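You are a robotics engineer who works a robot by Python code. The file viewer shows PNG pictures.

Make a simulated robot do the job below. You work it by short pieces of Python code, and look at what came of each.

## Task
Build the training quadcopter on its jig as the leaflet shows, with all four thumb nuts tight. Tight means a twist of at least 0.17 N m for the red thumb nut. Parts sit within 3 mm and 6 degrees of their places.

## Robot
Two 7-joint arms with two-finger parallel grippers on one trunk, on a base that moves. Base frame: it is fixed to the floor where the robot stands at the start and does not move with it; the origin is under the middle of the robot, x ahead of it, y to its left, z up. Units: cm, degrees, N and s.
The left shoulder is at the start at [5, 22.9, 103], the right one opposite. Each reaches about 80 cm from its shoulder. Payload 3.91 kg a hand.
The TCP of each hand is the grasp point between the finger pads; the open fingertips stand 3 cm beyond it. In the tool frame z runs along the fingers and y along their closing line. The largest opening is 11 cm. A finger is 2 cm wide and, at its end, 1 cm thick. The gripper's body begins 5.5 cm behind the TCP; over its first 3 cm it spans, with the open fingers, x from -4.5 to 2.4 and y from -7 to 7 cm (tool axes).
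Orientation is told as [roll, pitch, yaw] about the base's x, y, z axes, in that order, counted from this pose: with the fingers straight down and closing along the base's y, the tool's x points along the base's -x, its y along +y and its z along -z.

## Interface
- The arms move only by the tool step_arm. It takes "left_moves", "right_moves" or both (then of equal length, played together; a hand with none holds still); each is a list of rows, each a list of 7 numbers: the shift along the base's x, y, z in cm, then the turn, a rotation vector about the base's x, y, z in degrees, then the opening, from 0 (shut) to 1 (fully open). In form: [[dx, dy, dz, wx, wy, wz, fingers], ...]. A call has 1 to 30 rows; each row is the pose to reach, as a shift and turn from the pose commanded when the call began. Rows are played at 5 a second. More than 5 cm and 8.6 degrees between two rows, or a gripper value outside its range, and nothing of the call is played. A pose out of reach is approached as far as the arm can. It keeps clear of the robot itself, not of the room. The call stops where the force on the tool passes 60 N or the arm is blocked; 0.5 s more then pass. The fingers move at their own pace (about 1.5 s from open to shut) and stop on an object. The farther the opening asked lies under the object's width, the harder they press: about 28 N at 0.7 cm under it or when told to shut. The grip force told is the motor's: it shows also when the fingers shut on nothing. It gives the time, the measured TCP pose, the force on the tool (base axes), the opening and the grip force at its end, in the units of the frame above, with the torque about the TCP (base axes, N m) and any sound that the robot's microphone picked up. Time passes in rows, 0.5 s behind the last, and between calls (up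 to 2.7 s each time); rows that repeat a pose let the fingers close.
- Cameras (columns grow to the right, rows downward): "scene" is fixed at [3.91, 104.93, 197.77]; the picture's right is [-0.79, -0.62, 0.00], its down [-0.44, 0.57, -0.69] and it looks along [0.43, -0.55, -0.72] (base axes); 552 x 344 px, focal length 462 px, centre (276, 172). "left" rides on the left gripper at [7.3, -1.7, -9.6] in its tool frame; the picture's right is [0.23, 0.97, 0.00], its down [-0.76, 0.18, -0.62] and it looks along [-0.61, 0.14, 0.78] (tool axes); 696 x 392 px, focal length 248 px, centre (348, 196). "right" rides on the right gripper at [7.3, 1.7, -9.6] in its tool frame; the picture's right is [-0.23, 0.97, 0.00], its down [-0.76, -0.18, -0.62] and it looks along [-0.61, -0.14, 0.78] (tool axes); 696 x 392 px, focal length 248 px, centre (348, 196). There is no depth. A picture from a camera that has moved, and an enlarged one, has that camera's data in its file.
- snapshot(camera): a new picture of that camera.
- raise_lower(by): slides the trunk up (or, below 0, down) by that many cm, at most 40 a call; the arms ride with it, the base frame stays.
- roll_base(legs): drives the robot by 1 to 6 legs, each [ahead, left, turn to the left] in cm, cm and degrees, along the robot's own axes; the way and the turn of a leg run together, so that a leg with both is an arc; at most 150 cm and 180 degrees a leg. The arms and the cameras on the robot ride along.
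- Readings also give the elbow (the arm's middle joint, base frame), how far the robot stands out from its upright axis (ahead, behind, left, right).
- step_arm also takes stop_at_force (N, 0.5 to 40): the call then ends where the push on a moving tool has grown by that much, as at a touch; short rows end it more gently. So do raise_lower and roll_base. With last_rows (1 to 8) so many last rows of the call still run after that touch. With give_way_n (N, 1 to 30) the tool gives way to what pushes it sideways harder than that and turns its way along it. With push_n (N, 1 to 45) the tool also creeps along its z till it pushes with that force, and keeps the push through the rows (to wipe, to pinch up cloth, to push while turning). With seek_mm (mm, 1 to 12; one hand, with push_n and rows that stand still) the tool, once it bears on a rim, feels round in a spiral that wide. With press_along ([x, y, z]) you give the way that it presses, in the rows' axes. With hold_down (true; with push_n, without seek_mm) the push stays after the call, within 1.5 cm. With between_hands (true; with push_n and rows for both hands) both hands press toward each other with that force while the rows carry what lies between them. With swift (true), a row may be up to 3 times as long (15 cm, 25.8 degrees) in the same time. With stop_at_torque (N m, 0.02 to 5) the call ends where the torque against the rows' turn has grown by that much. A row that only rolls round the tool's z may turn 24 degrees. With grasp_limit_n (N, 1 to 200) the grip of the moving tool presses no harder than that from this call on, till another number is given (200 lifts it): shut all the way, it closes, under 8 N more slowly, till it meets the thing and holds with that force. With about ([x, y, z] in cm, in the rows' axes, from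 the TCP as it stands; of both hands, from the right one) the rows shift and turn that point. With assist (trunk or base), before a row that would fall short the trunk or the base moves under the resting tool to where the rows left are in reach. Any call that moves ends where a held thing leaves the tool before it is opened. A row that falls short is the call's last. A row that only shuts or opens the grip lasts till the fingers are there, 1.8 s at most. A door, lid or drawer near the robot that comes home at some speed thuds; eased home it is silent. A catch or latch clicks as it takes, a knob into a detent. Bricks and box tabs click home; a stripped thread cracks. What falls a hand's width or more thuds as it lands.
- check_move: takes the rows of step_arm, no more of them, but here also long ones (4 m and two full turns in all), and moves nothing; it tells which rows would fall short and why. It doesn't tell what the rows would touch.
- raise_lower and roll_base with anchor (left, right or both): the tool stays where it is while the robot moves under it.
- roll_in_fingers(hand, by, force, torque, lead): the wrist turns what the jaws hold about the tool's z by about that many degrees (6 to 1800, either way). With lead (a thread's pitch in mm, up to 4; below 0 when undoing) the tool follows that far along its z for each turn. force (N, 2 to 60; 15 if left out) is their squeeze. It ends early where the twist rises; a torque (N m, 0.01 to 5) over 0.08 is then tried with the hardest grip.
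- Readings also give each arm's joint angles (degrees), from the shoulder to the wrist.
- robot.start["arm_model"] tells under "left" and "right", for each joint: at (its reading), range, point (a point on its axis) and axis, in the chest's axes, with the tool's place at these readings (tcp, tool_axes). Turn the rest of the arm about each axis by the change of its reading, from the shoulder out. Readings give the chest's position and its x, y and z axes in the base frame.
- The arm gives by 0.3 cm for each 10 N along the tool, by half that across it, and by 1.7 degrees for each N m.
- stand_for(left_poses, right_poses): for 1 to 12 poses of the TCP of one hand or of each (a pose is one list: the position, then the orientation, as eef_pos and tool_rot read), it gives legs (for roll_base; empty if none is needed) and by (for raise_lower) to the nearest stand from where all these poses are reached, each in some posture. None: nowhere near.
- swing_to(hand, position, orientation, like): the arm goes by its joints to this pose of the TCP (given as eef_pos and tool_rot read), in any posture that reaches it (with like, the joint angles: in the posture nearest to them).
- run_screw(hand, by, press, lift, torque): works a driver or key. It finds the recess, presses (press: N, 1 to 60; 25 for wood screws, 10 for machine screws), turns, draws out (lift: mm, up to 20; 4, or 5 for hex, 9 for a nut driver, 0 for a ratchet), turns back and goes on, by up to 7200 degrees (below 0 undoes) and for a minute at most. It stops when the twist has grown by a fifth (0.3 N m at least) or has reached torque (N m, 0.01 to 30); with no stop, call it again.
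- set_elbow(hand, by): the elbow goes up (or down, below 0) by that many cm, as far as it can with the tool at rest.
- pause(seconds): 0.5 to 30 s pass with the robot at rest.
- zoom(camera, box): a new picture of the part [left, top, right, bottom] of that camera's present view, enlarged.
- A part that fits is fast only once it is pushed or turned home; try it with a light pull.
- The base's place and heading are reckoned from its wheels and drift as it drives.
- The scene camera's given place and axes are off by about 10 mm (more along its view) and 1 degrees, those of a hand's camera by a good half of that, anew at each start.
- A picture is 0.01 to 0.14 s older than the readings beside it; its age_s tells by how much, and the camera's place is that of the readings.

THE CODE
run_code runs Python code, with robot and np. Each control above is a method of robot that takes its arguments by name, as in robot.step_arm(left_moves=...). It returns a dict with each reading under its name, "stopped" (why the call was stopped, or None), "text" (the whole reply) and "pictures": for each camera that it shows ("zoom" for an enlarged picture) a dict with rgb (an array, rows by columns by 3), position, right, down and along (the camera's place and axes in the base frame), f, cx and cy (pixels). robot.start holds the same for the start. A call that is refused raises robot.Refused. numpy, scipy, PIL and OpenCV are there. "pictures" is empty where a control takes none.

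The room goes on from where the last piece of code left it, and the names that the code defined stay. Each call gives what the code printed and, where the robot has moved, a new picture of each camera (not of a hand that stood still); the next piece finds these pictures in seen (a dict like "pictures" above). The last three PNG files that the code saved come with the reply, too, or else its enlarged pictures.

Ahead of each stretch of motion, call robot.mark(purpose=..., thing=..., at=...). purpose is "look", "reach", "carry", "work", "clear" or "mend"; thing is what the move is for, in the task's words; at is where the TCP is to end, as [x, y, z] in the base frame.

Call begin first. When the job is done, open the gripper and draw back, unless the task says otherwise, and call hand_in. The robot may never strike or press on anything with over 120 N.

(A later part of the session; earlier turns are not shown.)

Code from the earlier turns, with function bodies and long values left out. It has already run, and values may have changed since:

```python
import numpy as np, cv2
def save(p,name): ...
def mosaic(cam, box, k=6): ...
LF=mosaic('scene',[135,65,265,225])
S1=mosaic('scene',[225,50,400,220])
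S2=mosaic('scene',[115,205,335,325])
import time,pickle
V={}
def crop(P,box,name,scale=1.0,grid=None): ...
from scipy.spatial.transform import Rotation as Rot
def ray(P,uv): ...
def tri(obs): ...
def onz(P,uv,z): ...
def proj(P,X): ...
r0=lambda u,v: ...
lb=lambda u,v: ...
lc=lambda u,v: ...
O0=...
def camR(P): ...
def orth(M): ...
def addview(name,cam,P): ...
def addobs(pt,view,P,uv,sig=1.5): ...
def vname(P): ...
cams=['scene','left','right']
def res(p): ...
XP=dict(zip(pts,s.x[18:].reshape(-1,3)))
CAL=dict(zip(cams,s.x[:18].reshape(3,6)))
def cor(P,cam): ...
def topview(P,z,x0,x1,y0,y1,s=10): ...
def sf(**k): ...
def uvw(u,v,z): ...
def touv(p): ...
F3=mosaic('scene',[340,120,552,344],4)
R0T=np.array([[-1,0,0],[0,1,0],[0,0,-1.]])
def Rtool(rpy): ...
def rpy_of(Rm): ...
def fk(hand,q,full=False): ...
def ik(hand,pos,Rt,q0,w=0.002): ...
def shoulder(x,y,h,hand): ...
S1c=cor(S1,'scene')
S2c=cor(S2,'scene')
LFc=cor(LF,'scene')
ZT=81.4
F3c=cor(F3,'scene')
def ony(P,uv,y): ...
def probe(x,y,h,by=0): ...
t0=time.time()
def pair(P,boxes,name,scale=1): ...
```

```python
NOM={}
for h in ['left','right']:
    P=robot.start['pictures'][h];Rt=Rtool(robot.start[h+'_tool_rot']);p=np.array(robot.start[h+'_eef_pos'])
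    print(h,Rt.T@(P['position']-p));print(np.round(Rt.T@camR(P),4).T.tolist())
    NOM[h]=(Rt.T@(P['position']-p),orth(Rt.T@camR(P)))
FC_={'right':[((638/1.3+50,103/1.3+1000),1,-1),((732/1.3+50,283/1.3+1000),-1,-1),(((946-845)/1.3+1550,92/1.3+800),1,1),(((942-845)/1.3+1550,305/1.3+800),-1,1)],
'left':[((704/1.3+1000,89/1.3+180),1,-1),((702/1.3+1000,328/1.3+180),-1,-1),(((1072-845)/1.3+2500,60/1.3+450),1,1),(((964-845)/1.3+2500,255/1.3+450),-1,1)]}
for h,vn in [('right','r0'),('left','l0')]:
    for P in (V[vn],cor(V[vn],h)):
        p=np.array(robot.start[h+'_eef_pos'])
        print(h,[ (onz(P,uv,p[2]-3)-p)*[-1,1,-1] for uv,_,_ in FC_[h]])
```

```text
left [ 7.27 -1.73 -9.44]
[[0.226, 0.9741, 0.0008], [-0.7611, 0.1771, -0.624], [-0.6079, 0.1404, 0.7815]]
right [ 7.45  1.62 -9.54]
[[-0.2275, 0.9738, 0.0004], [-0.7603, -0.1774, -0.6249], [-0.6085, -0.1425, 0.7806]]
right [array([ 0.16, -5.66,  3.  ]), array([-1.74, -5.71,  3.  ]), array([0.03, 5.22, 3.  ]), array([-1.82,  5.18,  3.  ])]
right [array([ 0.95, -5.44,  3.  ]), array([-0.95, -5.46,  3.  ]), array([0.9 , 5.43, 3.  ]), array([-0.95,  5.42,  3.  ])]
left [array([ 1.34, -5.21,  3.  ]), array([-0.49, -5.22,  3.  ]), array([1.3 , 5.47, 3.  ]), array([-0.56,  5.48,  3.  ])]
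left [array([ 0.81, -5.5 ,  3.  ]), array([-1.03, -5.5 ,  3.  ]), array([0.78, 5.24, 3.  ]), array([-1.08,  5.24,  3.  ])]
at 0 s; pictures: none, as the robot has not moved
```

```python
LAST={'r':robot.start}
LOG=[]
CMD={h:(np.array(robot.start[h+'_eef_pos']),Rtool(robot.start[h+'_tool_rot'])) for h in ['left','right']}
GRIP={'left':1.0,'right':1.0}
STAND=[0]
def note(r,sync=()):
    LAST['r']=r;LOG.append({k:v for k,v in r.items() if k not in('pictures',)})
    for h in sync: CMD[h]=(np.array(r[h+'_eef_pos']),Rtool(r[h+'_tool_rot']))
    return r
def brief(r,hands=('left','right')):
    s=f"t={r['t']} stopped={r['stopped']}"
    for h in hands:
        if h+'_eef_pos' in r:
            s+=f"\n {h}: pos {r[h+'_eef_pos']} uv {touv(r[h+'_eef_pos'])} rot {r[h+'_tool_rot']} F {r[h+'_wrist_force']} M {r[h+'_moment']} w {r[h+'_width']} g {r[h+'_finger_force']} q {r[h+'_joint angles']}"
    known=('stopped','text','t','pictures','trunk travel left (down, up)','robot x, y, heading','stands out','chest position','chest axes')
    for k,v in r.items():
        if k not in known and not any(k==hh+x for hh in('left','right') for x in('_eef_pos','_tool_rot','_wrist_force','_moment','_width','_finger_force','_joint angles','_elbow')): s+=f"\n  {k}: {v}"
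    print(s)
def leg_to(x,y,hd):
    x0,y0,h0=LAST['r']['robot x, y, heading'];th=np.radians(hd-h0)
    D=np.array([x-x0,y-y0]);a=-np.radians(h0)-th/2
    L=np.array([[np.cos(a),-np.sin(a)],[np.sin(a),np.cos(a)]])@D/(np.sinc(th/2/np.pi))
    return [float(L[0]),float(L[1]),float(hd-h0)]
p=uvw(27.3,-13,0);leg=leg_to(p[0],p[1],48.4);print(p,leg)
robot.mark(purpose='reach',thing='green board (step 2)',at=[104.7,-9.8,84.6])
r=note(robot.roll_base(legs=[leg]),sync=('left','right'));STAND[0]=1
print(r['text'])
```

```text
[29.86 -4.76  0.  ] [26.088575079523697, -17.29613711704724, 48.6]
t: 2.8
left_eef_pos: [36.31, 36.55, 110.95]
left_tool_rot: [0.0, 0.0, 48.0]
left_wrist_force: [-0.8, 1.1, -0.4]
left_moment: [0.0, 0.0, 0.02]
left_width: 10.99
left_finger_force: 0.1
left_joint angles: [-14.5, 138.8, 45.0, 105.1, 140.9, -94.2, 43.5]
left_elbow: [6.72, 33.09, 125.93]
right_eef_pos: [64.6, 18.29, 115.7]
right_tool_rot: [-0.1, 0.0, 47.9]
right_wrist_force: [-0.6, 1.2, -0.2]
right_moment: [-0.02, -0.02, 0.0]
right_width: 10.98
right_finger_force: 0.0
right_joint angles: [127.6, 24.8, -83.6, 80.9, -56.9, 115.2, -114.2]
right_elbow: [74.21, -7.03, 120.92]
trunk travel left (down, up): [-25.0, 25.3]
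robot x, y, heading: [29.7, -5.02, 47.7]
stands out: [44.8, 29.5, 49.7, 40.6]
chest position: [29.78, -4.82, 103.01]
chest axes: [[0.6692, 0.7431, 0.0004], [-0.7431, 0.6692, -0.0002], [-0.0004, -0.0002, 1.0]]
at 3 s; pictures: scene, right, left
```

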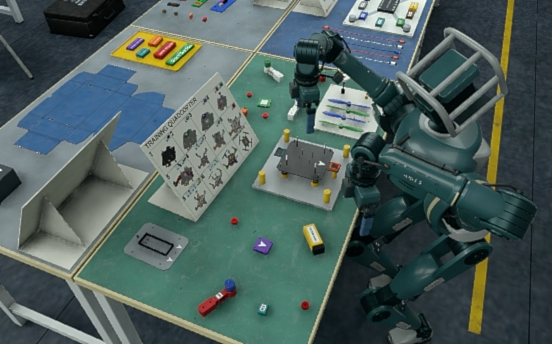

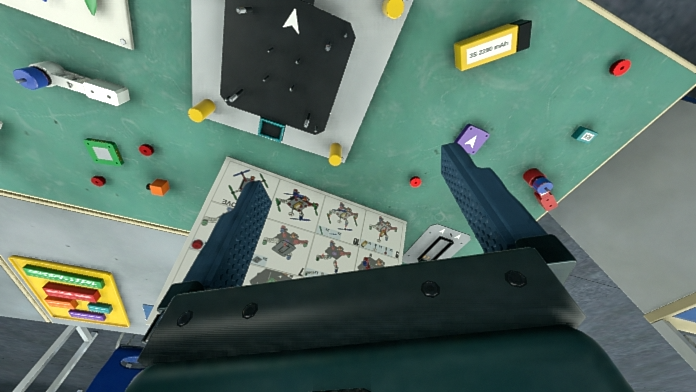

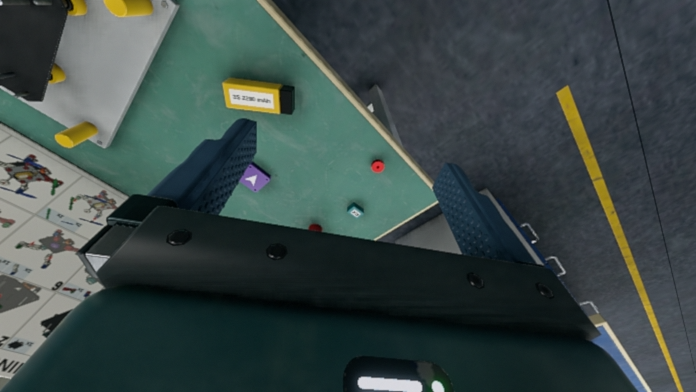

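```python
READ={'s0':robot.start,'r0':robot.start,'l0':robot.start}
VST={'s0':0,'r0':0,'l0':0}
def grab(name,cam,box,k=6):
    P=mosaic(cam,box,k);P['cam']=cam;P['name']=name;P['box']=box;V[name]=P;READ[name]=LOG[-1];VST[name]=STAND[0]
    return P
for n,c in [('s0','scene'),('r0','right'),('l0','left')]: V[n]['cam']=c;V[n]['name']=n
grab('r1','right',[0,0,660,270]);grab('l1','left',[0,0,420,240])
crop(V['r1'],[1100,0,2500,1050],'a.png')
crop(V['r1'],[0,250,1150,1250],'b.png',1.2)
crop(V['r1'],[2400,50,3900,1620],'c.png',0.9)
```

```text
at 3 s; pictures: a.png, b.png, c.png
```

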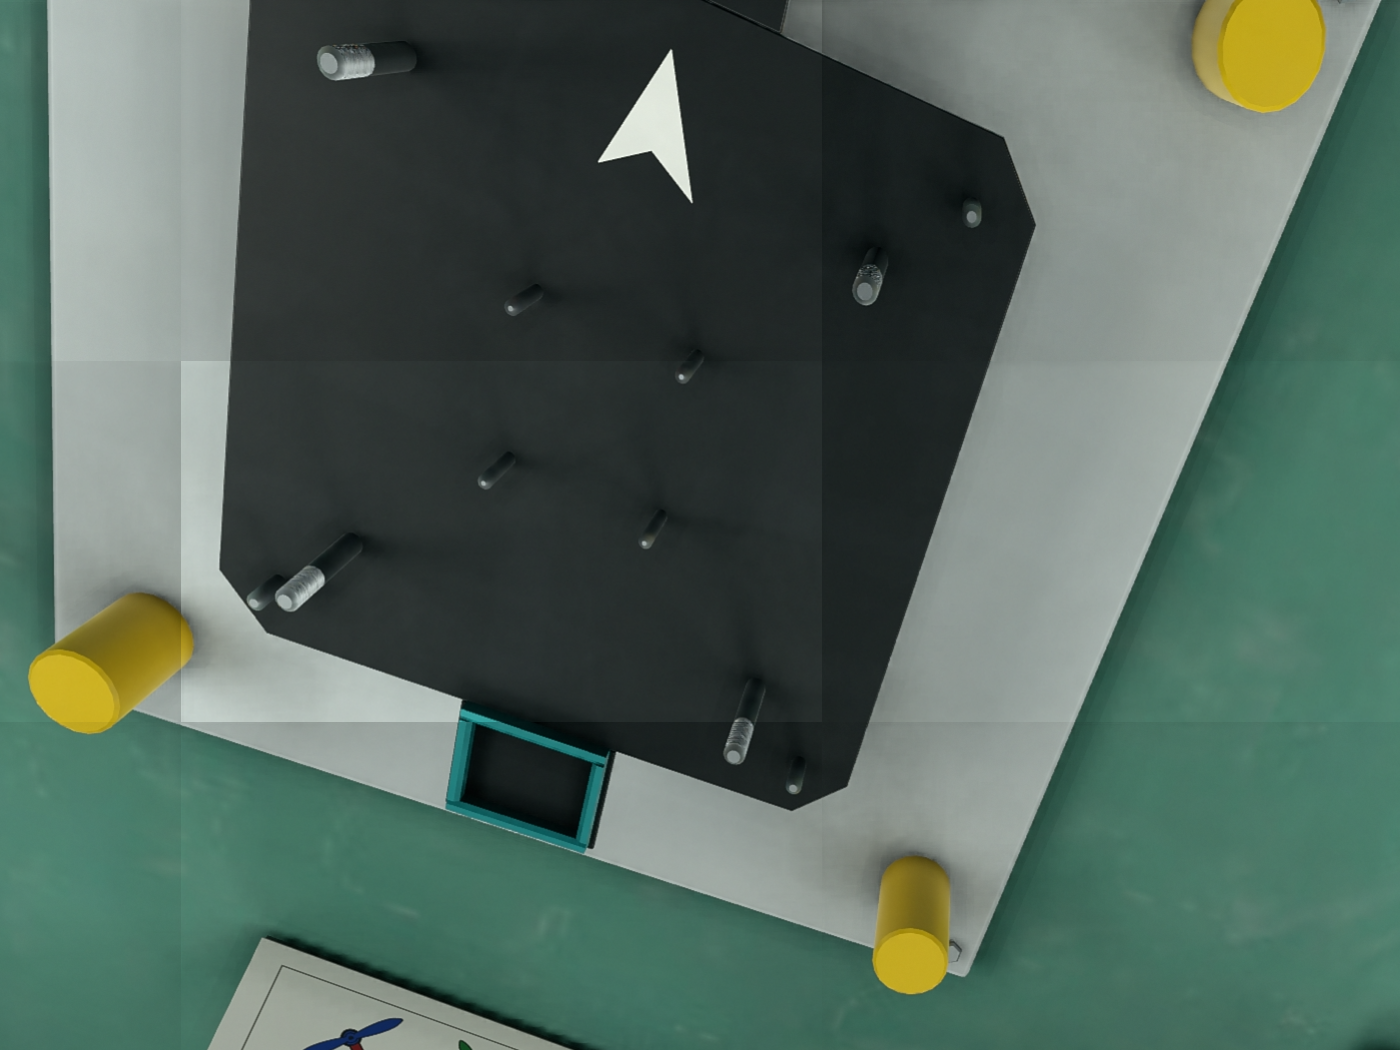

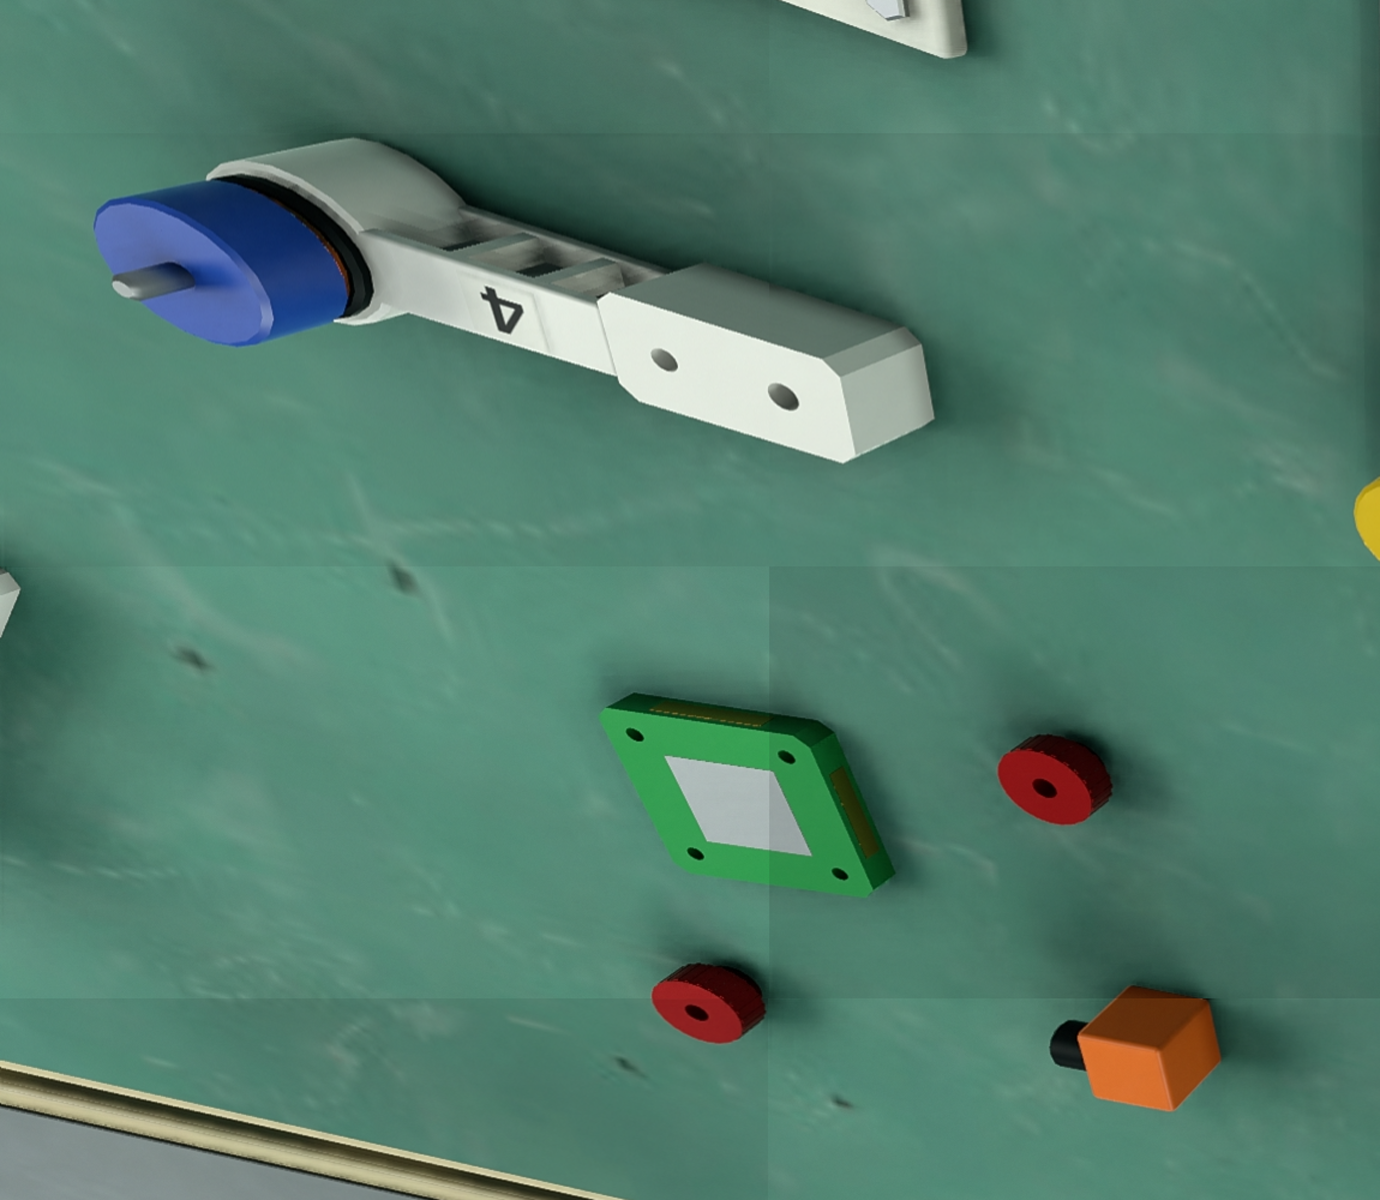

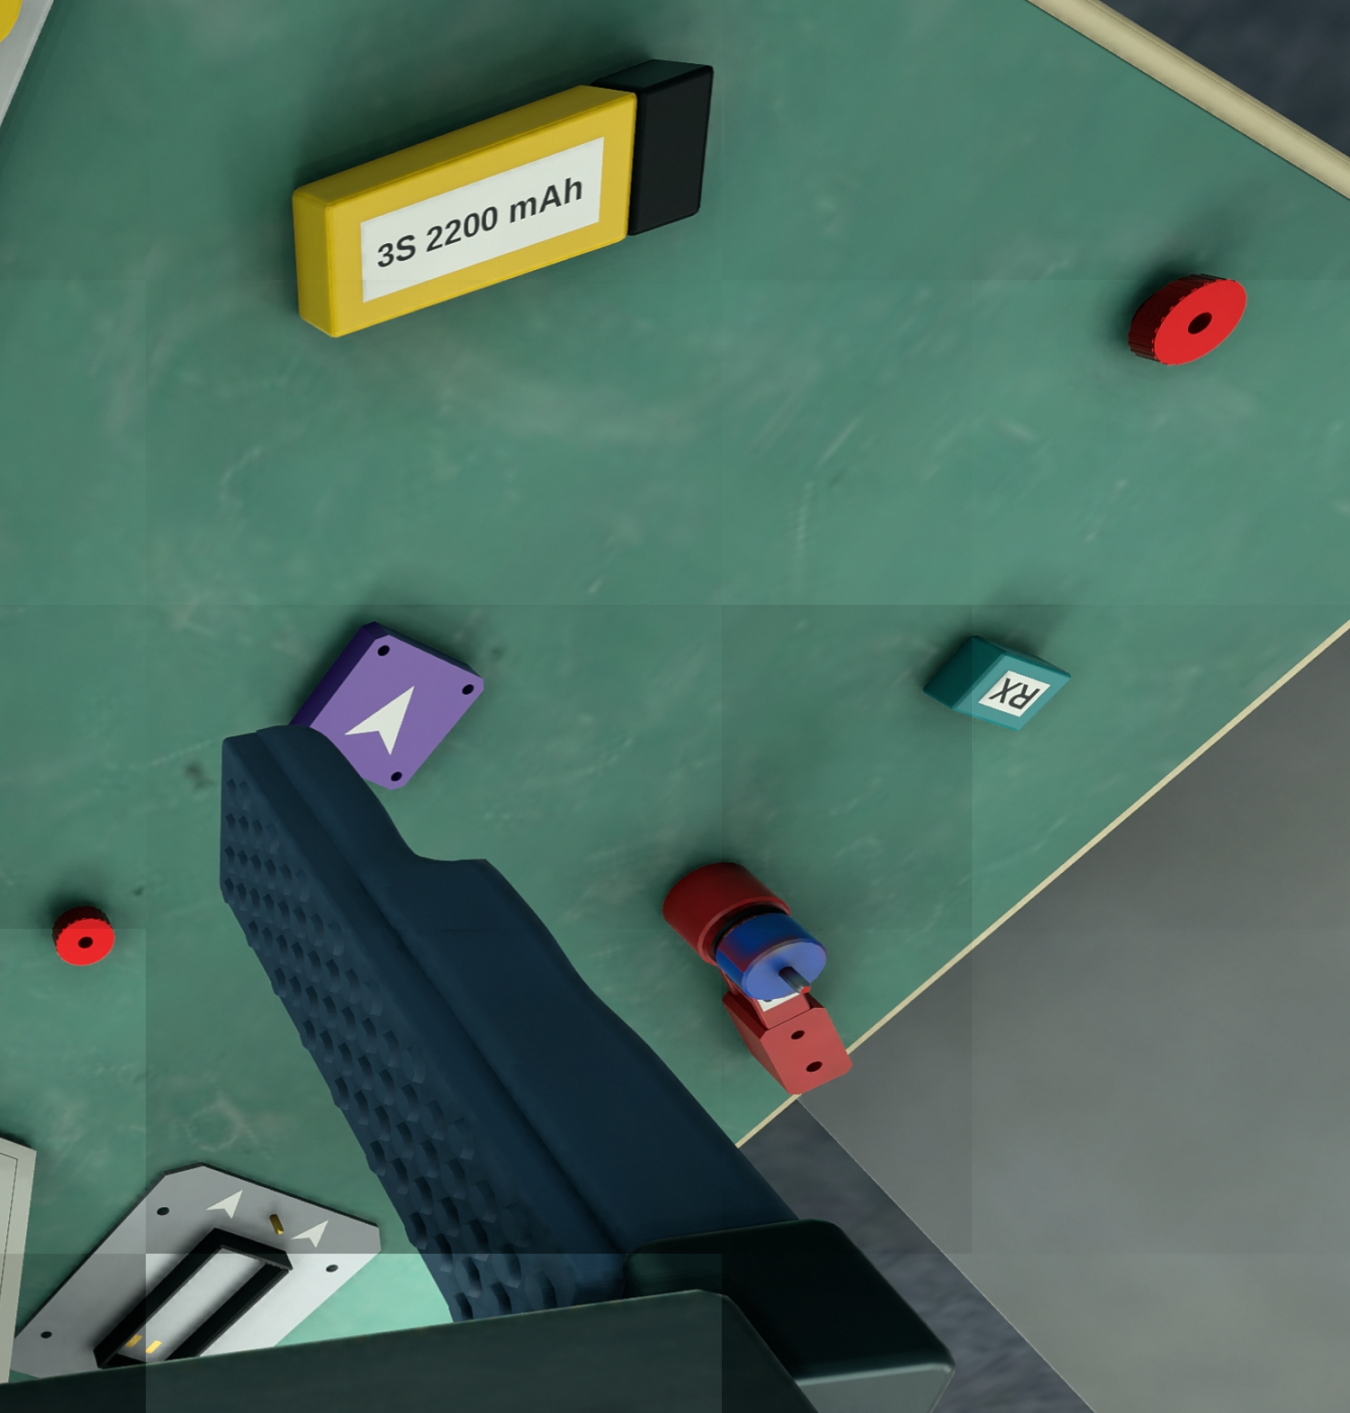

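```python
crop(V['l1'],[0,0,1150,950],'a.png')
crop(V['l1'],[1250,400,2450,1440],'b.png')
crop(S1,[280,480,740,820],'c.png',3)
```

```text
at 3 s; pictures: a.png, b.png, c.png
```

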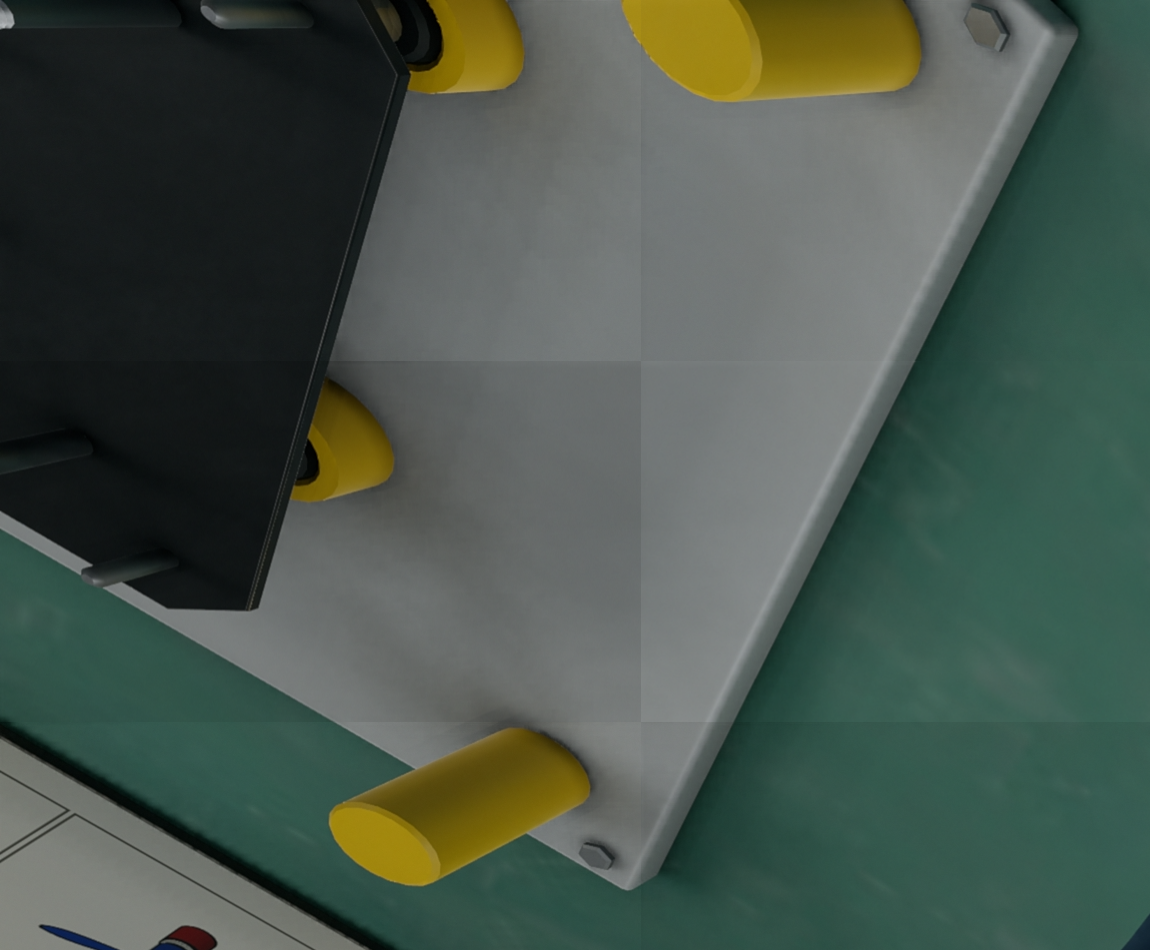

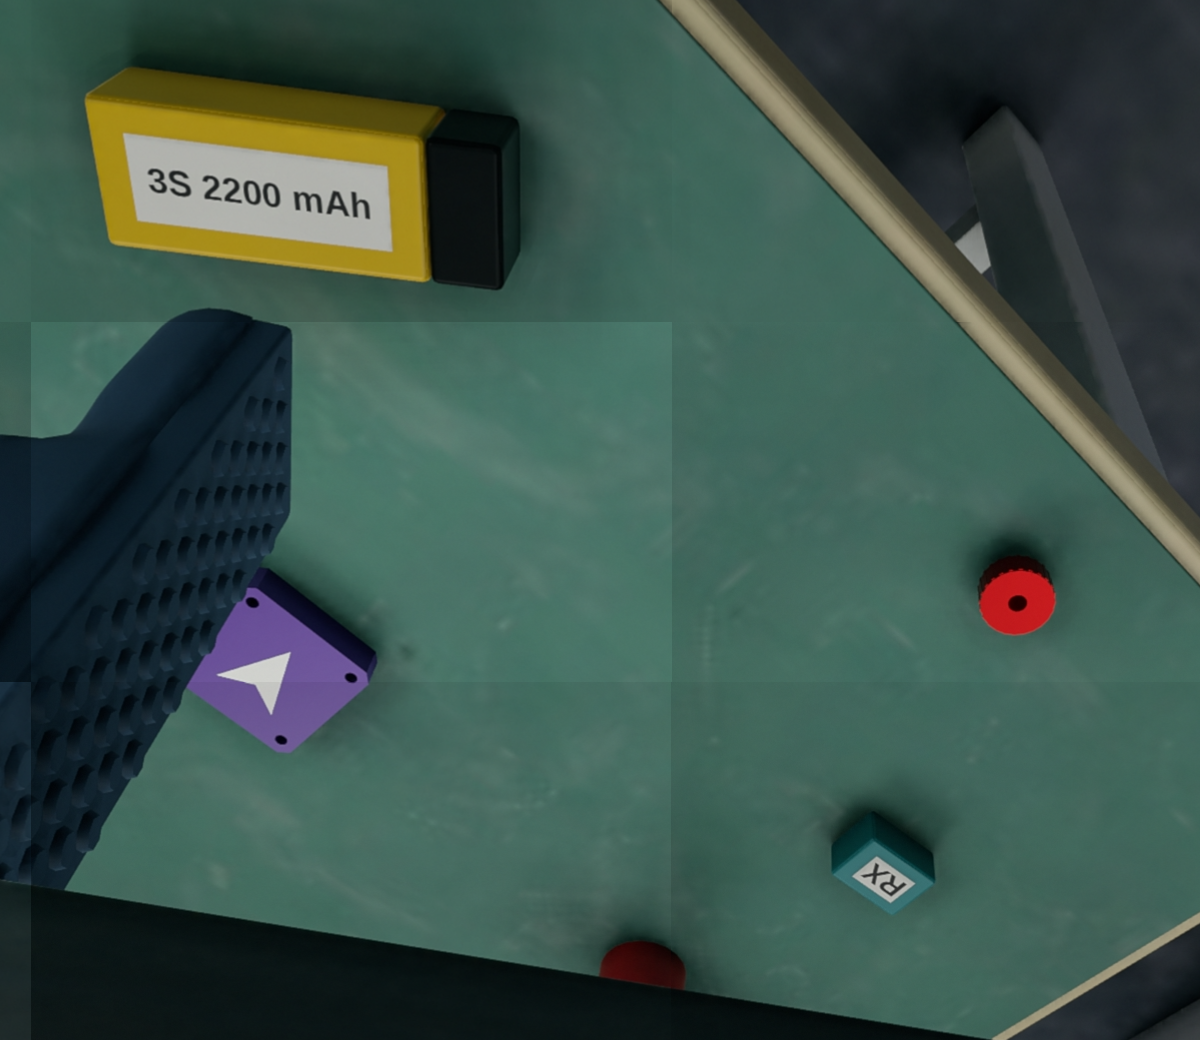

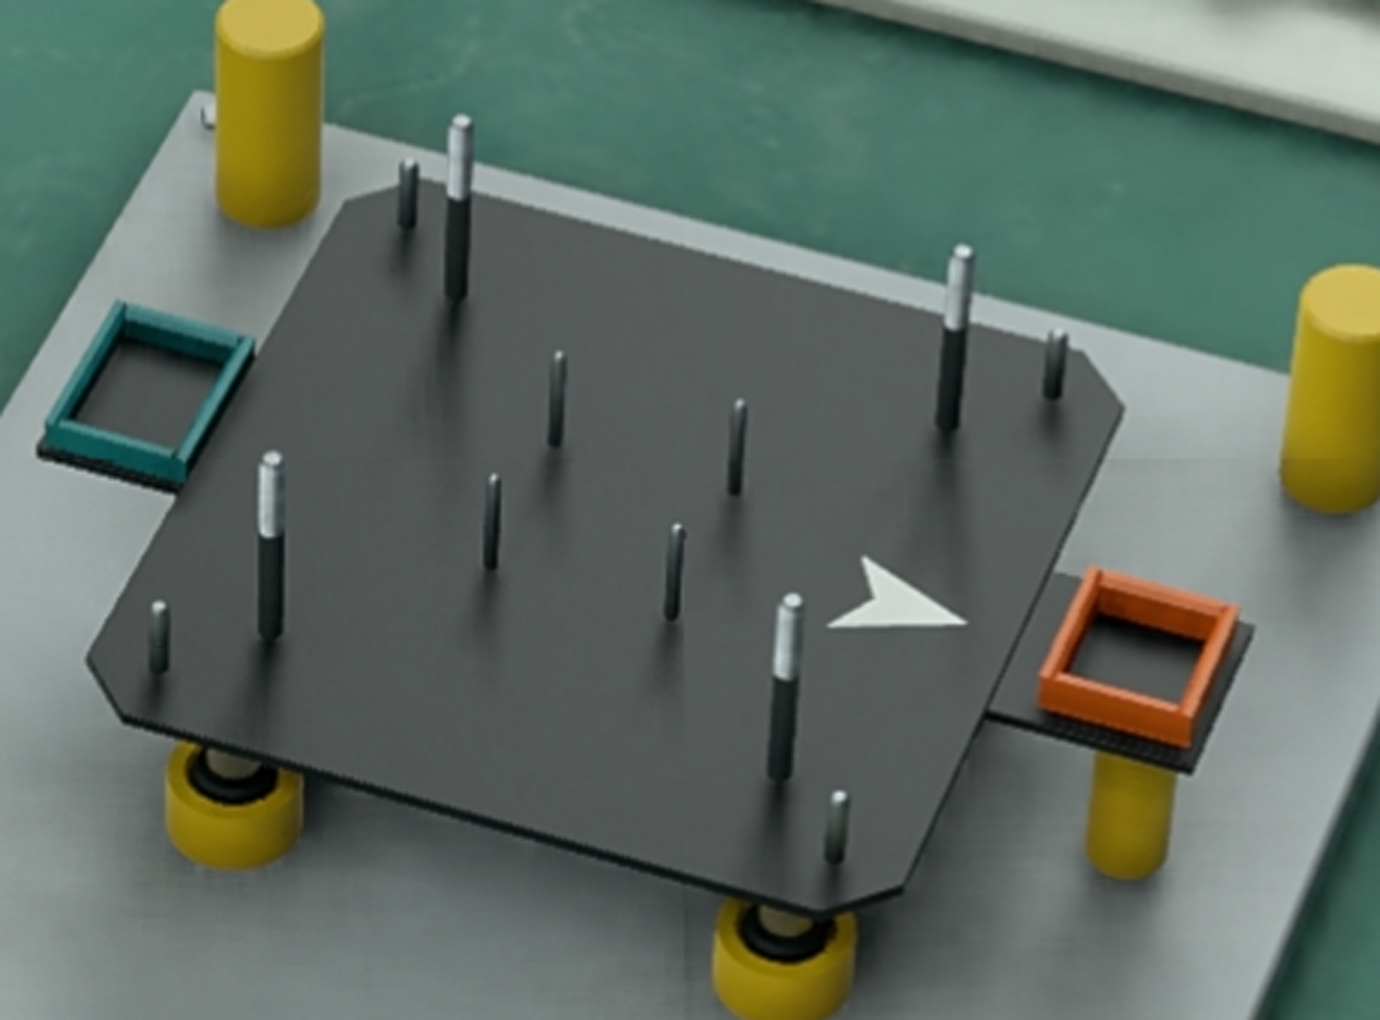

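```python
def Rz(a):
    c,s_=np.cos(np.radians(a)),np.sin(np.radians(a));return np.array([[c,-s_,0],[s_,c,0],[0,0,1.]])
def rv(v):
    v=np.radians(np.asarray(v,float));t=np.linalg.norm(v)
    K=np.array([[0,-v[2],v[1]],[v[2],0,-v[0]],[-v[1],v[0],0]])
    return np.eye(3)+K+K@K/2 if t<1e-6 else np.eye(3)+np.sin(t)/t*K+(1-np.cos(t))/t**2*K@K
def lg(Rm): return np.degrees(Rot.from_matrix(Rm).as_rotvec())
MNT={}
for h,sg in (('left',-1),('right',1)):
    al=np.array([-7.3,-1.7*sg,0]);al=al/np.linalg.norm(al)*0.6243;al[2]=0.7812
    ri=np.array([-1.7*sg,7.3,0]);ri/=np.linalg.norm(ri)
    MNT[h]=(np.array([7.33,1.7*sg,-9.56]),orth(np.stack([ri,np.cross(al,ri),al],1)))
PAR={};PRI={}
def par(n,v,sig=None,mean=None):
    if n not in PAR:
        PAR[n]=np.atleast_1d(np.array(v,float))
        if sig is not None: PRI[n]=(np.atleast_1d(np.array(v if mean is None else mean,float)).copy(),np.atleast_1d(np.array(sig,float)))
PT={}   # name -> function of params giving table-frame point
OB={}   # view -> {point:(uv,sig)}
for c in cams: par('cal_'+c,CAL[c],[1,1,2,1,1,1] if c=='scene' else [.6]*6,np.zeros(6))
STPOS={0:np.zeros(3),1:np.array([29.78,-4.82,0])}
par('st1',[0,0,0],[1.5,1.5,1.5])
RT=Rz(-16.4)
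def st2T(p,k):   # reported frame at stand k -> table frame: (R,t)
    if k==0: return RT,np.zeros(3)
    d=p['st%d'%k];Rk=Rz(d[2]);return RT@Rk,RT@(STPOS[k]-Rk@STPOS[k]+np.array([d[0],d[1],0]))
def toolread(vn):
    P=V[vn];h=P['cam'];r=READ[vn]
    Rc=orth(camR(P))@MNT[h][1].T;pc=np.array(P['position'])-Rc@MNT[h][0]
    Re=Rtool(r[h+'_tool_rot']);pe=np.array(r[h+'_eef_pos'])
    return (pc+pe)/2,rv(lg(Rc@Re.T)/2)@Re
TR={}
def toolpose(p,vn):
    if vn not in TR: TR[vn]=toolread(vn)
    p0,R0=TR[vn];d=p['v_'+vn];Rs,ts=st2T(p,VST[vn])
    return Rs@(p0+d[:3])+ts,Rs@rv(d[3:])@R0
def mount(p,h):
    c=p['cal_'+h];return MNT[h][0]+MNT[h][1]@c[:3],MNT[h][1]@rv(c[3:])
def campose(p,vn):
    P=V[vn]
    if P['cam']=='scene':
        c=p['cal_scene'];R0=orth(camR(P));return RT@(np.array(P['position'])+R0@c[:3]),RT@R0@rv(c[3:])
    t,Rt=toolpose(p,vn);m,Rm=mount(p,P['cam']);return t+Rt@m,Rt@Rm
def cam(vn,p=None):
    p=p or PAR
    if V[vn]['cam']!='scene': par('v_'+vn,np.zeros(6),[.05]*3+[.08]*3)
    o,Rc=campose(p,vn);Q=dict(V[vn]);Q['position']=o;Q['right'],Q['down'],Q['along']=Rc.T;return Q
def ob(vn,pt,u,v,sig=1.3):
    if V[vn]['cam']!='scene': par('v_'+vn,np.zeros(6),[.05]*3+[.08]*3)
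    OB.setdefault(vn,{})[pt]=(np.array([u,v],float),sig)
def obs(vn,d,off=(0,0),sc=1,sig=1.3):
    for k,(u,v) in d.items(): ob(vn,k,off[0]+u/sc,off[1]+v/sc,sig)
def ptpos(p,pt,vn):
    X=PT[pt](p)
    if pt.startswith('T:'):   # fixed in the tool frame
        t,Rt=toolpose(p,vn);X=t+Rt@X
    return X
def vres(p,vn):
    o,Rc=campose(p,vn);P=V[vn];d=OB[vn]
    X=np.array([PT[k](p) for k in d]);tm=np.array([k.startswith('T:') for k in d])
    if tm.any():
        t,Rt=toolpose(p,vn);X[tm]=t+X[tm]@Rt.T
    q=(X-o)@Rc;uv=q[:,:2]/q[:,2:]*P['f']+[P['cx'],P['cy']]
    return ((uv-np.array([v[0] for v in d.values()]))/np.array([v[1] for v in d.values()])[:,None]).ravel()
class Rec(dict):
    def __init__(s,*a): super().__init__(*a);s.used=set()
    def __getitem__(s,k): s.used.add(k);return super().__getitem__(k)
EXTRA={}
COV={}
def solve(it=6,free=None,views=None,verbose=True):
    blocks=[(lambda p,vn=vn:vres(p,vn),True) for vn in (views or OB)]+[(f,False) for f in EXTRA.values()]
    deps=[]
    for f,_ in blocks:
        rp=Rec(PAR);f(rp);deps.append(rp.used)
    names=[n for n in PAR if any(n in d for d in deps) and (free is None or n in free)]
    idx={};N=0
    for n in names: idx[n]=N;N+=len(PAR[n])
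    for _ in range(it):
        H=np.eye(N)*1e-6;g=np.zeros(N)
        for (f,rob),dp in zip(blocks,deps):
            r0_=f(PAR);cols=[];J=[]
            for n in dp:
                if n not in idx: continue
                for i in range(len(PAR[n])):
                    PAR[n][i]+=1e-4;J.append((f(PAR)-r0_)/1e-4);PAR[n][i]-=1e-4;cols.append(idx[n]+i)
            if not cols: continue
            J=np.array(J).T;w=1/np.maximum(1,np.abs(r0_)/2) if rob else np.ones(len(r0_))
            H[np.ix_(cols,cols)]+=J.T@(J*w[:,None]);g[cols]+=J.T@(w*r0_)
        for n in names:
            if n in PRI:
                ii=np.arange(len(PAR[n]))+idx[n];m,sg=PRI[n];H[ii,ii]+=1/sg**2;g[ii]+=(PAR[n]-m)/sg**2
        dx=-np.linalg.solve(H,g)
        for n in names: PAR[n]+=dx[idx[n]:idx[n]+len(PAR[n])]
        if np.abs(dx).max()<2e-4: break
    C=np.linalg.inv(H)
    for n in names: COV[n]=np.sqrt(np.diag(C)[idx[n]:idx[n]+len(PAR[n])])
    if verbose:
        for vn in (views or OB):
            r=vres(PAR,vn).reshape(-1,2);bad=[(k,np.round(x,1).tolist()) for k,x in zip(OB[vn],r) if np.abs(x).max()>2.5]
            if bad or verbose>1 or vn in list(OB)[-3:]: print(vn,len(r),'rms %.2f'%np.sqrt((r**2).mean()),bad)
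def show(*ns):
    for n in ns: print(n,np.round(PAR[n],3).tolist(),'+-',np.round(COV.get(n,0),3).tolist())
def place(o,loc,z=0):
    c,s_=np.cos(np.radians(o[2])),np.sin(np.radians(o[2]));return np.array([o[0]+c*loc[0]-s_*loc[1],o[1]+s_*loc[0]+c*loc[1],z+loc[2]])
SG={'p':1,'m':-1}
par('frame',[69.1,-8.7,0]);par('fz',87.3);par('jig',[69.1,-8.7,0])
par('stud',[5,4.6]);par('pin',[6.6,1.6]);par('stk',[1.8,2.4]);par('plate',[7.6,7.6,1.]);par('arrow',[7,4.6,1,5.2]);par('post',[11.3,87.3]);par('jb',[13.1,82.7])
for a in 'pm':
  for b in 'pm':
    su,sv=SG[a],SG[b]
    for n in ('stud','pin','stk'): PT[f'{n}_{a}{b}']=lambda p,n=n,su=su,sv=sv:place(p['frame'],(su*p[n][0],sv*p[n][0],p[n][1]),p['fz'][0])
    for n in ('post','jb'): PT[f'{n}_{a}{b}']=lambda p,n=n,su=su,sv=sv:place(p['jig'],(su*p[n][0],sv*p[n][0],p[n][1]))
    PT[f'cu_{a}{b}']=lambda p,su=su,sv=sv:place(p['frame'],(su*p['plate'][0],sv*(p['plate'][1]-p['plate'][2]),0),p['fz'][0])
    PT[f'cv_{a}{b}']=lambda p,su=su,sv=sv:place(p['frame'],(su*(p['plate'][0]-p['plate'][2]),sv*p['plate'][1],0),p['fz'][0])
for n,f in dict(ar_t=lambda a:(-a[0],0,0),ar_p=lambda a:(-a[1],a[2],0),ar_m=lambda a:(-a[1],-a[2],0),ar_n=lambda a:(-a[3],0,0)).items():
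    PT[n]=lambda p,f=f:place(p['frame'],f(p['arrow']),p['fz'][0])
def freept(n,X,zpar=None):
    if zpar: par(zpar,X[2]);par('P_'+n,X[:2]);PT[n]=lambda p:np.array([p['P_'+n][0],p['P_'+n][1],p[zpar][0]])
    else: par('P_'+n,X);PT[n]=lambda p:p['P_'+n]
for k in ['tb_mp','tb_pp','tb_pm']: freept(k,touv(XP[k]),'z_tb')
for k in ['prop1','prop2','prop3','prop4']: freept(k,touv(XP[k]),'z_prop')
freept('arm1shaft',touv(XP['arm1shaft']),'z_shaft');freept('rx',touv(XP['rx']))
for k,X in dict(nutA=(51.7,40),nutB=(82.2,21),nutC=(93.9,-31.2),nutD=(105.5,-41.5)).items(): freept(k,X+(82.7,),'z_nut')
par('esc',[97.7,-39,10]);par('z_esc',82.3);par('fc',[70.2,26.1,-2]);par('z_fc',82.5)
for o in ('esc','fc'):
  for a in 'pm':
    for b in 'pm': PT[f'{o}_{a}{b}']=lambda p,o=o,su=SG[a],sv=SG[b]:place(p[o],(su*p['stk'][0],sv*p['stk'][0],0),p['z_'+o][0])
par('z_arm',84.);par('armL',[11.0],[3.]) 
for k,X in {'arm1':(89.45,-60.68,198),'arm2':(97.9,-57.1,-29),'arm3':(76.47,51.47,243),'arm4':(84.13,-34.6,267)}.items():
    par(k,X)
    PT[k+'h1']=lambda p,k=k:place(p[k],(0,0,0),p['z_arm'][0])
    PT[k+'h2']=lambda p,k=k:place(p[k],((p['pin'][0]-p['stud'][0])*2**.5,0,0),p['z_arm'][0])
    PT[k+'shaft']=lambda p,k=k:place(p[k],(p['armL'][0],0,0),p['z_shaft'][0])
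# finger corners, fully open
par('fing',[0.95,5.45],[.1,.08])
for sx in (1,-1):
    for sy in (1,-1): PT[f'T:f{sx}{sy}']=lambda p,sx=sx,sy=sy:np.array([sx*p['fing'][0],sy*p['fing'][1],2.97])
for h,vn in (('right','r0'),('left','l0')):
    for uv,sx,sy in FC_[h]: ob(vn,f'T:f{sx}{sy}',*uv,3.0)
ren={'fc1':'fc_mm','fc2':'fc_mp','fc3':'fc_pp','fc4':'fc_pm'}
for k,o in O0.items():
    for P,uv in o:
        vn=vname(P);Q=V[vn];kk=ren.get(k,k)
        if (vn,kk)==('s0','jb_pm'): continue
        ob(vn,kk,uv[0]-P['cx']+Q['cx'],uv[1]-P['cy']+Q['cy'])
oS1=(V['s0']['cx']-S1['cx'],V['s0']['cy']-S1['cy']);oS2=(V['s0']['cx']-S2['cx'],V['s0']['cy']-S2['cy'])
obs('s0',dict(stud_pm=(462,120),stud_mm=(963,250),stud_pp=(273,457),stud_mp=(792,599),pin_pm=(409,163),pin_mm=(1058,333),pin_pp=(159,605),pin_mp=(840,795),stk_pm=(560,354),stk_mm=(741,402),stk_pp=(494,477),stk_mp=(678,527),
  ar_t=(969,623),ar_m=(862,555),ar_p=(826,627),ar_n=(873,596),cu_pp=(87,657),cv_pp=(125,714),cv_mp=(821,908),cu_mp=(902,884),cu_mm=(1124,406),cv_mm=(1083,352),cu_pm=(343,203)),(oS1[0]+280,oS1[1]+480),3,0.8)
obs('s0',dict(esc_pm=(217,293),esc_mm=(269,301),esc_mp=(258,331),esc_pp=(204,324)),oS1,1,3)
obs('s0',dict(nutC=(241,390),nutD=(146,264),arm4h1=(399,378),arm4h2=(412,360),arm4shaft=(447,258),arm2h1=(331,152),arm2h2=(311,138),arm2shaft=(254,56),arm1h1=(459,150),arm1h2=(491,151)),oS1)
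obs('s0',dict(nutB=(715,92),arm3shaft=(686,455)),oS2)
obs('r1',dict(stud_mm=(328,62),stud_mp=(865,291),stud_pm=(286,601),stud_pp=(734,756),pin_mp=(971,216),pin_pm=(253,603),pin_pp=(793,788),stk_mm=(511,309),stk_mp=(681,377),stk_pm=(484,483),stk_pp=(645,544),
  ar_t=(671,49),ar_m=(597,162),ar_p=(692,204),ar_n=(652,151),cu_mp=(1004,138),cv_mp=(1035,225),cv_pp=(847,786),cu_pp=(792,810),cu_pm=(267,633),cv_pm=(220,569),post_pm=(72,692),post_pp=(910,962)),(1100,0))
obs('r1',dict(arm4h1=(783,396),arm4h2=(664,360),arm4shaft=(124,288),esc_mm=(634,735),esc_mp=(786,757),esc_pp=(840,874),esc_pm=(695,854),nutC=(1044,788),nutD=(697,1012)),(0,250),1.2)
obs('r1',dict(nutA=(1200,323),nutB=(85,942),fc_mm=(383,650),fc_mp=(468,689),fc_pp=(396,776),rx=(1014,693),arm3h1=(814,1066),arm3h2=(797,1035),arm3shaft=(805,988)),(2400,50),0.9)
obs('l1',dict(jb_mp=(984,26),jb_pp=(594,855),post_pp=(381,845),pin_mp=(207,13),pin_pp=(87,577),cv_pp=(249,608),cv_mp=(398,73)))
obs('l1',dict(nutA=(1017,603),fc_mm=(252,602),fc_mp=(351,677),fc_pp=(281,740),rx=(884,879)),(1250,400))
t0=time.time();solve(12,verbose=2);print(time.time()-t0)
show('cal_scene','cal_left','cal_right','st1','frame','fz','jig','stud','pin','stk','plate','post','jb','esc','z_esc','fc','z_fc','z_arm','armL','z_shaft','z_nut','z_prop','z_tb','fing','v_r0','v_r1','v_l0','v_l1')
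```

```text
r0 21 rms 0.40 []
l0 21 rms 0.40 []
s0 61 rms 0.41 []
r1 41 rms 0.35 []
l1 12 rms 0.53 []
0.5364503860473633
cal_scene [-1.151, 0.232, 0.17, 0.419, -0.902, -0.245] +- [0.297, 0.205, 0.316, 0.064, 0.1, 0.091]
cal_left [-0.344, 0.399, 0.082, 0.401, 0.281, -0.134] +- [0.027, 0.044, 0.187, 0.104, 0.086, 0.082]
cal_right [-0.296, -0.713, -0.612, 0.112, 0.794, -0.401] +- [0.031, 0.031, 0.193, 0.084, 0.094, 0.085]
st1 [0.254, -0.21, 1.744] +- [0.11, 0.096, 0.09]
frame [69.073, -8.478, 0.343] +- [0.187, 0.077, 0.107]
fz [87.373] +- [0.234]
jig [69.084, -8.499, 0.291] +- [0.189, 0.078, 0.104]
stud [5.034, 4.559] +- [0.016, 0.028]
pin [6.639, 1.642] +- [0.02, 0.02]
stk [1.814, 2.343] +- [0.008, 0.031]
plate [8.025, 8.032, 1.196] +- [0.026, 0.025, 0.013]
post [11.398, 87.345] +- [0.033, 0.236]
jb [13.177, 82.753] +- [0.038, 0.246]
esc [97.635, -38.636, 10.593] +- [0.322, 0.232, 0.453]
z_esc [82.509] +- [0.311]
fc [70.026, 26.417, -1.848] +- [0.192, 0.096, 0.312]
z_fc [82.561] +- [0.246]
z_arm [83.988] +- [0.245]
armL [9.001] +- [0.043]
z_shaft [87.465] +- [0.237]
z_nut [82.744] +- [0.248]
z_prop [83.55] +- [0.251]
z_tb [82.371] +- [0.254]
fing [0.936, 5.442] +- [0.017, 0.069]
v_r0 [-0.011, -0.007, 0.029, -0.03, -0.01, 0.008] +- [0.045, 0.046, 0.043, 0.065, 0.068, 0.069]
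v_r1 [-0.003, 0.006, -0.045, 0.014, 0.026, 0.019] +- [0.045, 0.046, 0.038, 0.067, 0.067, 0.07]
v_l0 [0.008, 0.005, 0.016, 0.045, 0.016, 0.009] +- [0.045, 0.046, 0.039, 0.064, 0.069, 0.068]
v_l1 [0.003, -0.006, 0.001, -0.017, -0.029, -0.019] +- [0.045, 0.046, 0.039, 0.07, 0.064, 0.067]
at 3 s; pictures: none, as the robot has not moved
```

```python
def onplane(P,uv,p0,n):
    o,d=ray(P,uv);return o+d*((p0-o)@n)/(d@n)
s0=cam('s0');oLF=np.array([V['s0']['cx']-LF['cx'],V['s0']['cy']-LF['cy']]);r1=cam('r1')
BR,e=tri([(s0,oLF+(746,461)),(r1,(1100+262,938))]);print('BR',BR,e)
BL=onz(s0,oLF+(366,938),BR[2]);n=(BL-BR)/np.linalg.norm(BL-BR)
TRc=onplane(s0,oLF+(498,41),BR,n);TLc=onplane(s0,oLF+(30,489),BL,n);print('BL',BL,'TR',TRc,'TL',TLc)
X,e=tri([(s0,np.array(oS1)+(133,352)),(r1,(1079/1.2,1040/1.2+250))]);print('cam corner',X,e)
for uv in [(1079,1040),(1160,1050),(1172,1111),(1096,1098)]: print(onz(r1,(uv[0]/1.2,uv[1]/1.2+250),84.5))
l1=cam('l1');print('table spot',tri([(r1,(2400+497/.9,50+652/.9)),(l1,(1250+406,400+651))]))
print('table spot',tri([(r1,(402/1.2,250+578/1.2)),(s0,np.array(oS1)+(324,275))]))
def T2R(X,k=None):
    Rs,ts=st2T(PAR,STAND[0] if k is None else k);return Rs.T@(np.asarray(X,float)-ts)
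def R2T(X,k=None):
    Rs,ts=st2T(PAR,STAND[0] if k is None else k);return Rs@np.asarray(X,float)+ts
def Rs_(): return st2T(PAR,STAND[0])[0]
def Rpsi(psi): return Rz(psi)@R0T
def cur(h): return R2T(CMD[h][0]),Rs_()@CMD[h][1]
def psi_of(Rm): return rpy_of(Rm)[2]
print(R2T(LAST['r']['chest position']),[ (cur(h)[0],psi_of(cur(h)[1])) for h in CMD])
```

```text
BR [ 90.2  -16.44  81.8 ] [0.07, 0.07]
BL [93.58 25.64 81.8 ] TR [105.27 -17.65 108.03] TL [108.72  24.43 107.82]
cam corner [101.22 -29.86  84.37] [0.08, 0.08]
[100.98 -29.7   84.5 ]
[100.57 -27.61  84.5 ]
[102.86 -27.46  84.5 ]
[103.11 -29.46  84.5 ]
table spot (array([67.04, 29.16, 81.4 ]), [0.0, 0.0])
table spot (array([ 94.27, -46.18,  81.36]), [0.05, 0.05])
[ 27.39 -13.31 103.01] [(array([ 44.18,  25.07, 110.95]), np.float64(33.344413445332506)), (array([ 66.93,   0.24, 115.7 ]), np.float64(33.2444134453325))]
at 3 s; pictures: none, as the robot has not moved
```

```python
PSI={h:psi_of(cur(h)[1]) for h in CMD}
def cur_psi(h):
    a=psi_of(cur(h)[1]);return a+360*np.round((PSI[h]-a)/360)
def cur_tilt(h):
    return lg(cur(h)[1]@Rpsi(cur_psi(h)).T)[:2]
TILT={'left':np.zeros(2),'right':np.zeros(2)}
def plan(h,wps,v=4.0,w=8.0,blend=4.0,ease=True,n=None):
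    """wps: list of (pos, psi, width_cm[, tilt]) in table frame; None keeps the last value. Returns states (pos3,psi,tilt2,grip)."""
    p,_=cur(h);S=[np.r_[p,cur_psi(h),cur_tilt(h),GRIP[h]]]
    for wp in wps:
        s_=S[-1].copy()
        if wp[0] is not None: s_[:3]=wp[0]
        if len(wp)>1 and wp[1] is not None: s_[3]=wp[1]
        if len(wp)>2 and wp[2] is not None: s_[6]=wp[2]/11
        if len(wp)>3 and wp[3] is not None: s_[4:6]=wp[3]
        S.append(s_)
    def cost(d): return np.maximum(np.maximum(np.linalg.norm(d[...,:3],axis=-1)/v,np.linalg.norm(d[...,3:6],axis=-1)/w),1e-9)
    D=[S[0]]
    for i in range(1,len(S)-1):
        la,lb_=np.linalg.norm(S[i][:3]-S[i-1][:3]),np.linalg.norm(S[i+1][:3]-S[i][:3])
        fa,fb=min(.5,blend/max(la,1e-6)),min(.5,blend/max(lb_,1e-6))
        A=S[i]+(S[i-1]-S[i])*fa;B=S[i]+(S[i+1]-S[i])*fb
        D+=[(1-t)**2*A+2*t*(1-t)*S[i]+t*t*B for t in np.linspace(0,1,15)]
    D=np.array(D+[S[-1]]);c=np.r_[0,np.cumsum(cost(np.diff(D,axis=0)))];L=c[-1]
    N=n or int(np.ceil(L+(2 if ease else 0)-1e-6));N=max(N,1)
    sp=np.ones(N)
    if ease and N>=5: sp[:2]=[.35,.7];sp[-2:]=[.65,.3]
    elif ease and N>=3: sp[0]=.6;sp[-1]=.5
    ts=np.cumsum(sp)/sp.sum()*L
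    return np.stack([np.interp(ts,c,D[:,j]) for j in range(7)],1)
def rows_of(h,St):
    Rs=Rs_();p0,R0=CMD[h];out=[];prev=np.zeros(3)
    for s_ in St:
        Rr=Rs.T@rv([s_[4],s_[5],0])@Rpsi(s_[3]);w_=lg(Rr@R0.T);a=np.linalg.norm(w_)
        if a>1e-6: w_=min([w_*(a+360*k)/a for k in(-1,0,1)],key=lambda x:np.linalg.norm(x-prev))
        prev=w_;out.append([float(x) for x in np.r_[T2R(s_[:3])-p0,w_,np.clip(s_[6],0,1)]])
    return out
def check(h,St):
    k=max(1,int(np.ceil(len(St)/30)));St=St[::-1][::k][::-1]
    return robot.check_move(**{h+'_moves':rows_of(h,St)})['text']
def run(plans,quiet=False,**kw):
    N=max(len(s_) for s_ in plans.values())
    plans={h:np.vstack([s_]+[s_[-1:]]*(N-len(s_))) for h,s_ in plans.items()}
    nch=int(np.ceil(N/30));edges=np.linspace(0,N,nch+1).round().astype(int)
    for a,b in zip(edges[:-1],edges[1:]):
        r=note(robot.step_arm(**{h+'_moves':rows_of(h,s_[a:b]) for h,s_ in plans.items()},**kw))
        for h,s_ in plans.items():
            e=s_[b-1];GRIP[h]=e[6];PSI[h]=e[3]
            if r['stopped'] or any(k in kw for k in('push_n','give_way_n','seek_mm')): CMD[h]=(np.array(r[h+'_eef_pos']),Rtool(r[h+'_tool_rot']))
            else: CMD[h]=(T2R(e[:3]),Rs_().T@rv([e[4],e[5],0])@Rpsi(e[3]))
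        if r['stopped']: break
    if not quiet: rep(r,list(plans))
    return r
def rep(r,hands):
    print(f"t={r['t']} stopped={r['stopped']} chest z {r['chest position'][2]}")
    for h in hands:
        p=R2T(r[h+'_eef_pos']);Rm=Rs_()@Rtool(r[h+'_tool_rot'])
        print(f" {h}: T {p} psi {psi_of(Rm):.1f} dpos {p-cur(h)[0]} drot {lg(Rm@cur(h)[1].T)} F {Rs_()@r[h+'_wrist_force']} M {Rs_()@r[h+'_moment']} w {r[h+'_width']} g {r[h+'_finger_force']}\n   q {r[h+'_joint angles']} elbow {R2T(r[h+'_elbow'])}")
    known=('stopped','text','t','pictures','trunk travel left (down, up)','robot x, y, heading','stands out','chest position','chest axes')
    for k,v in r.items():
        if k not in known and not any(k==hh+x for hh in('left','right') for x in('_eef_pos','_tool_rot','_wrist_force','_moment','_width','_finger_force','_joint angles','_elbow')): print('  ',k,':',v)
def mark(purpose,thing,X): robot.mark(purpose=purpose,thing=thing,at=[round(float(x),2) for x in T2R(X)])
e=PAR['esc'];ZT=81.4
St=plan('right',[([82,-26,107],-35,8,(0,0)),([e[0],e[1],97],e[2]-90,6.6),([e[0],e[1],91],None,None)],blend=7)
print(len(St),check('right',St))
mark('reach','green board (step 2)',[e[0],e[1],84.6])
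r=run({'right':St})
```

```text
18 every row is in reach
t=6.9 stopped=None chest z 102.95
 right: T [ 97.46 -39.06  90.78] psi -79.5 dpos [-0.18 -0.42 -0.22] drot [ 0.23 -0.16 -0.05] F [-0.64 -1.28 -1.1 ] M [-0.02 -0.01 -0.01] w 6.59 g 0.1
   q [123.1, 70.9, -125.1, 61.7, -79.2, 91.7, -79.6] elbow [ 68.8  -47.89 108.5 ]
   right joints allow a turn about the tool's z of : [250.0, -90.0]
at 7 s; pictures: scene, right
```

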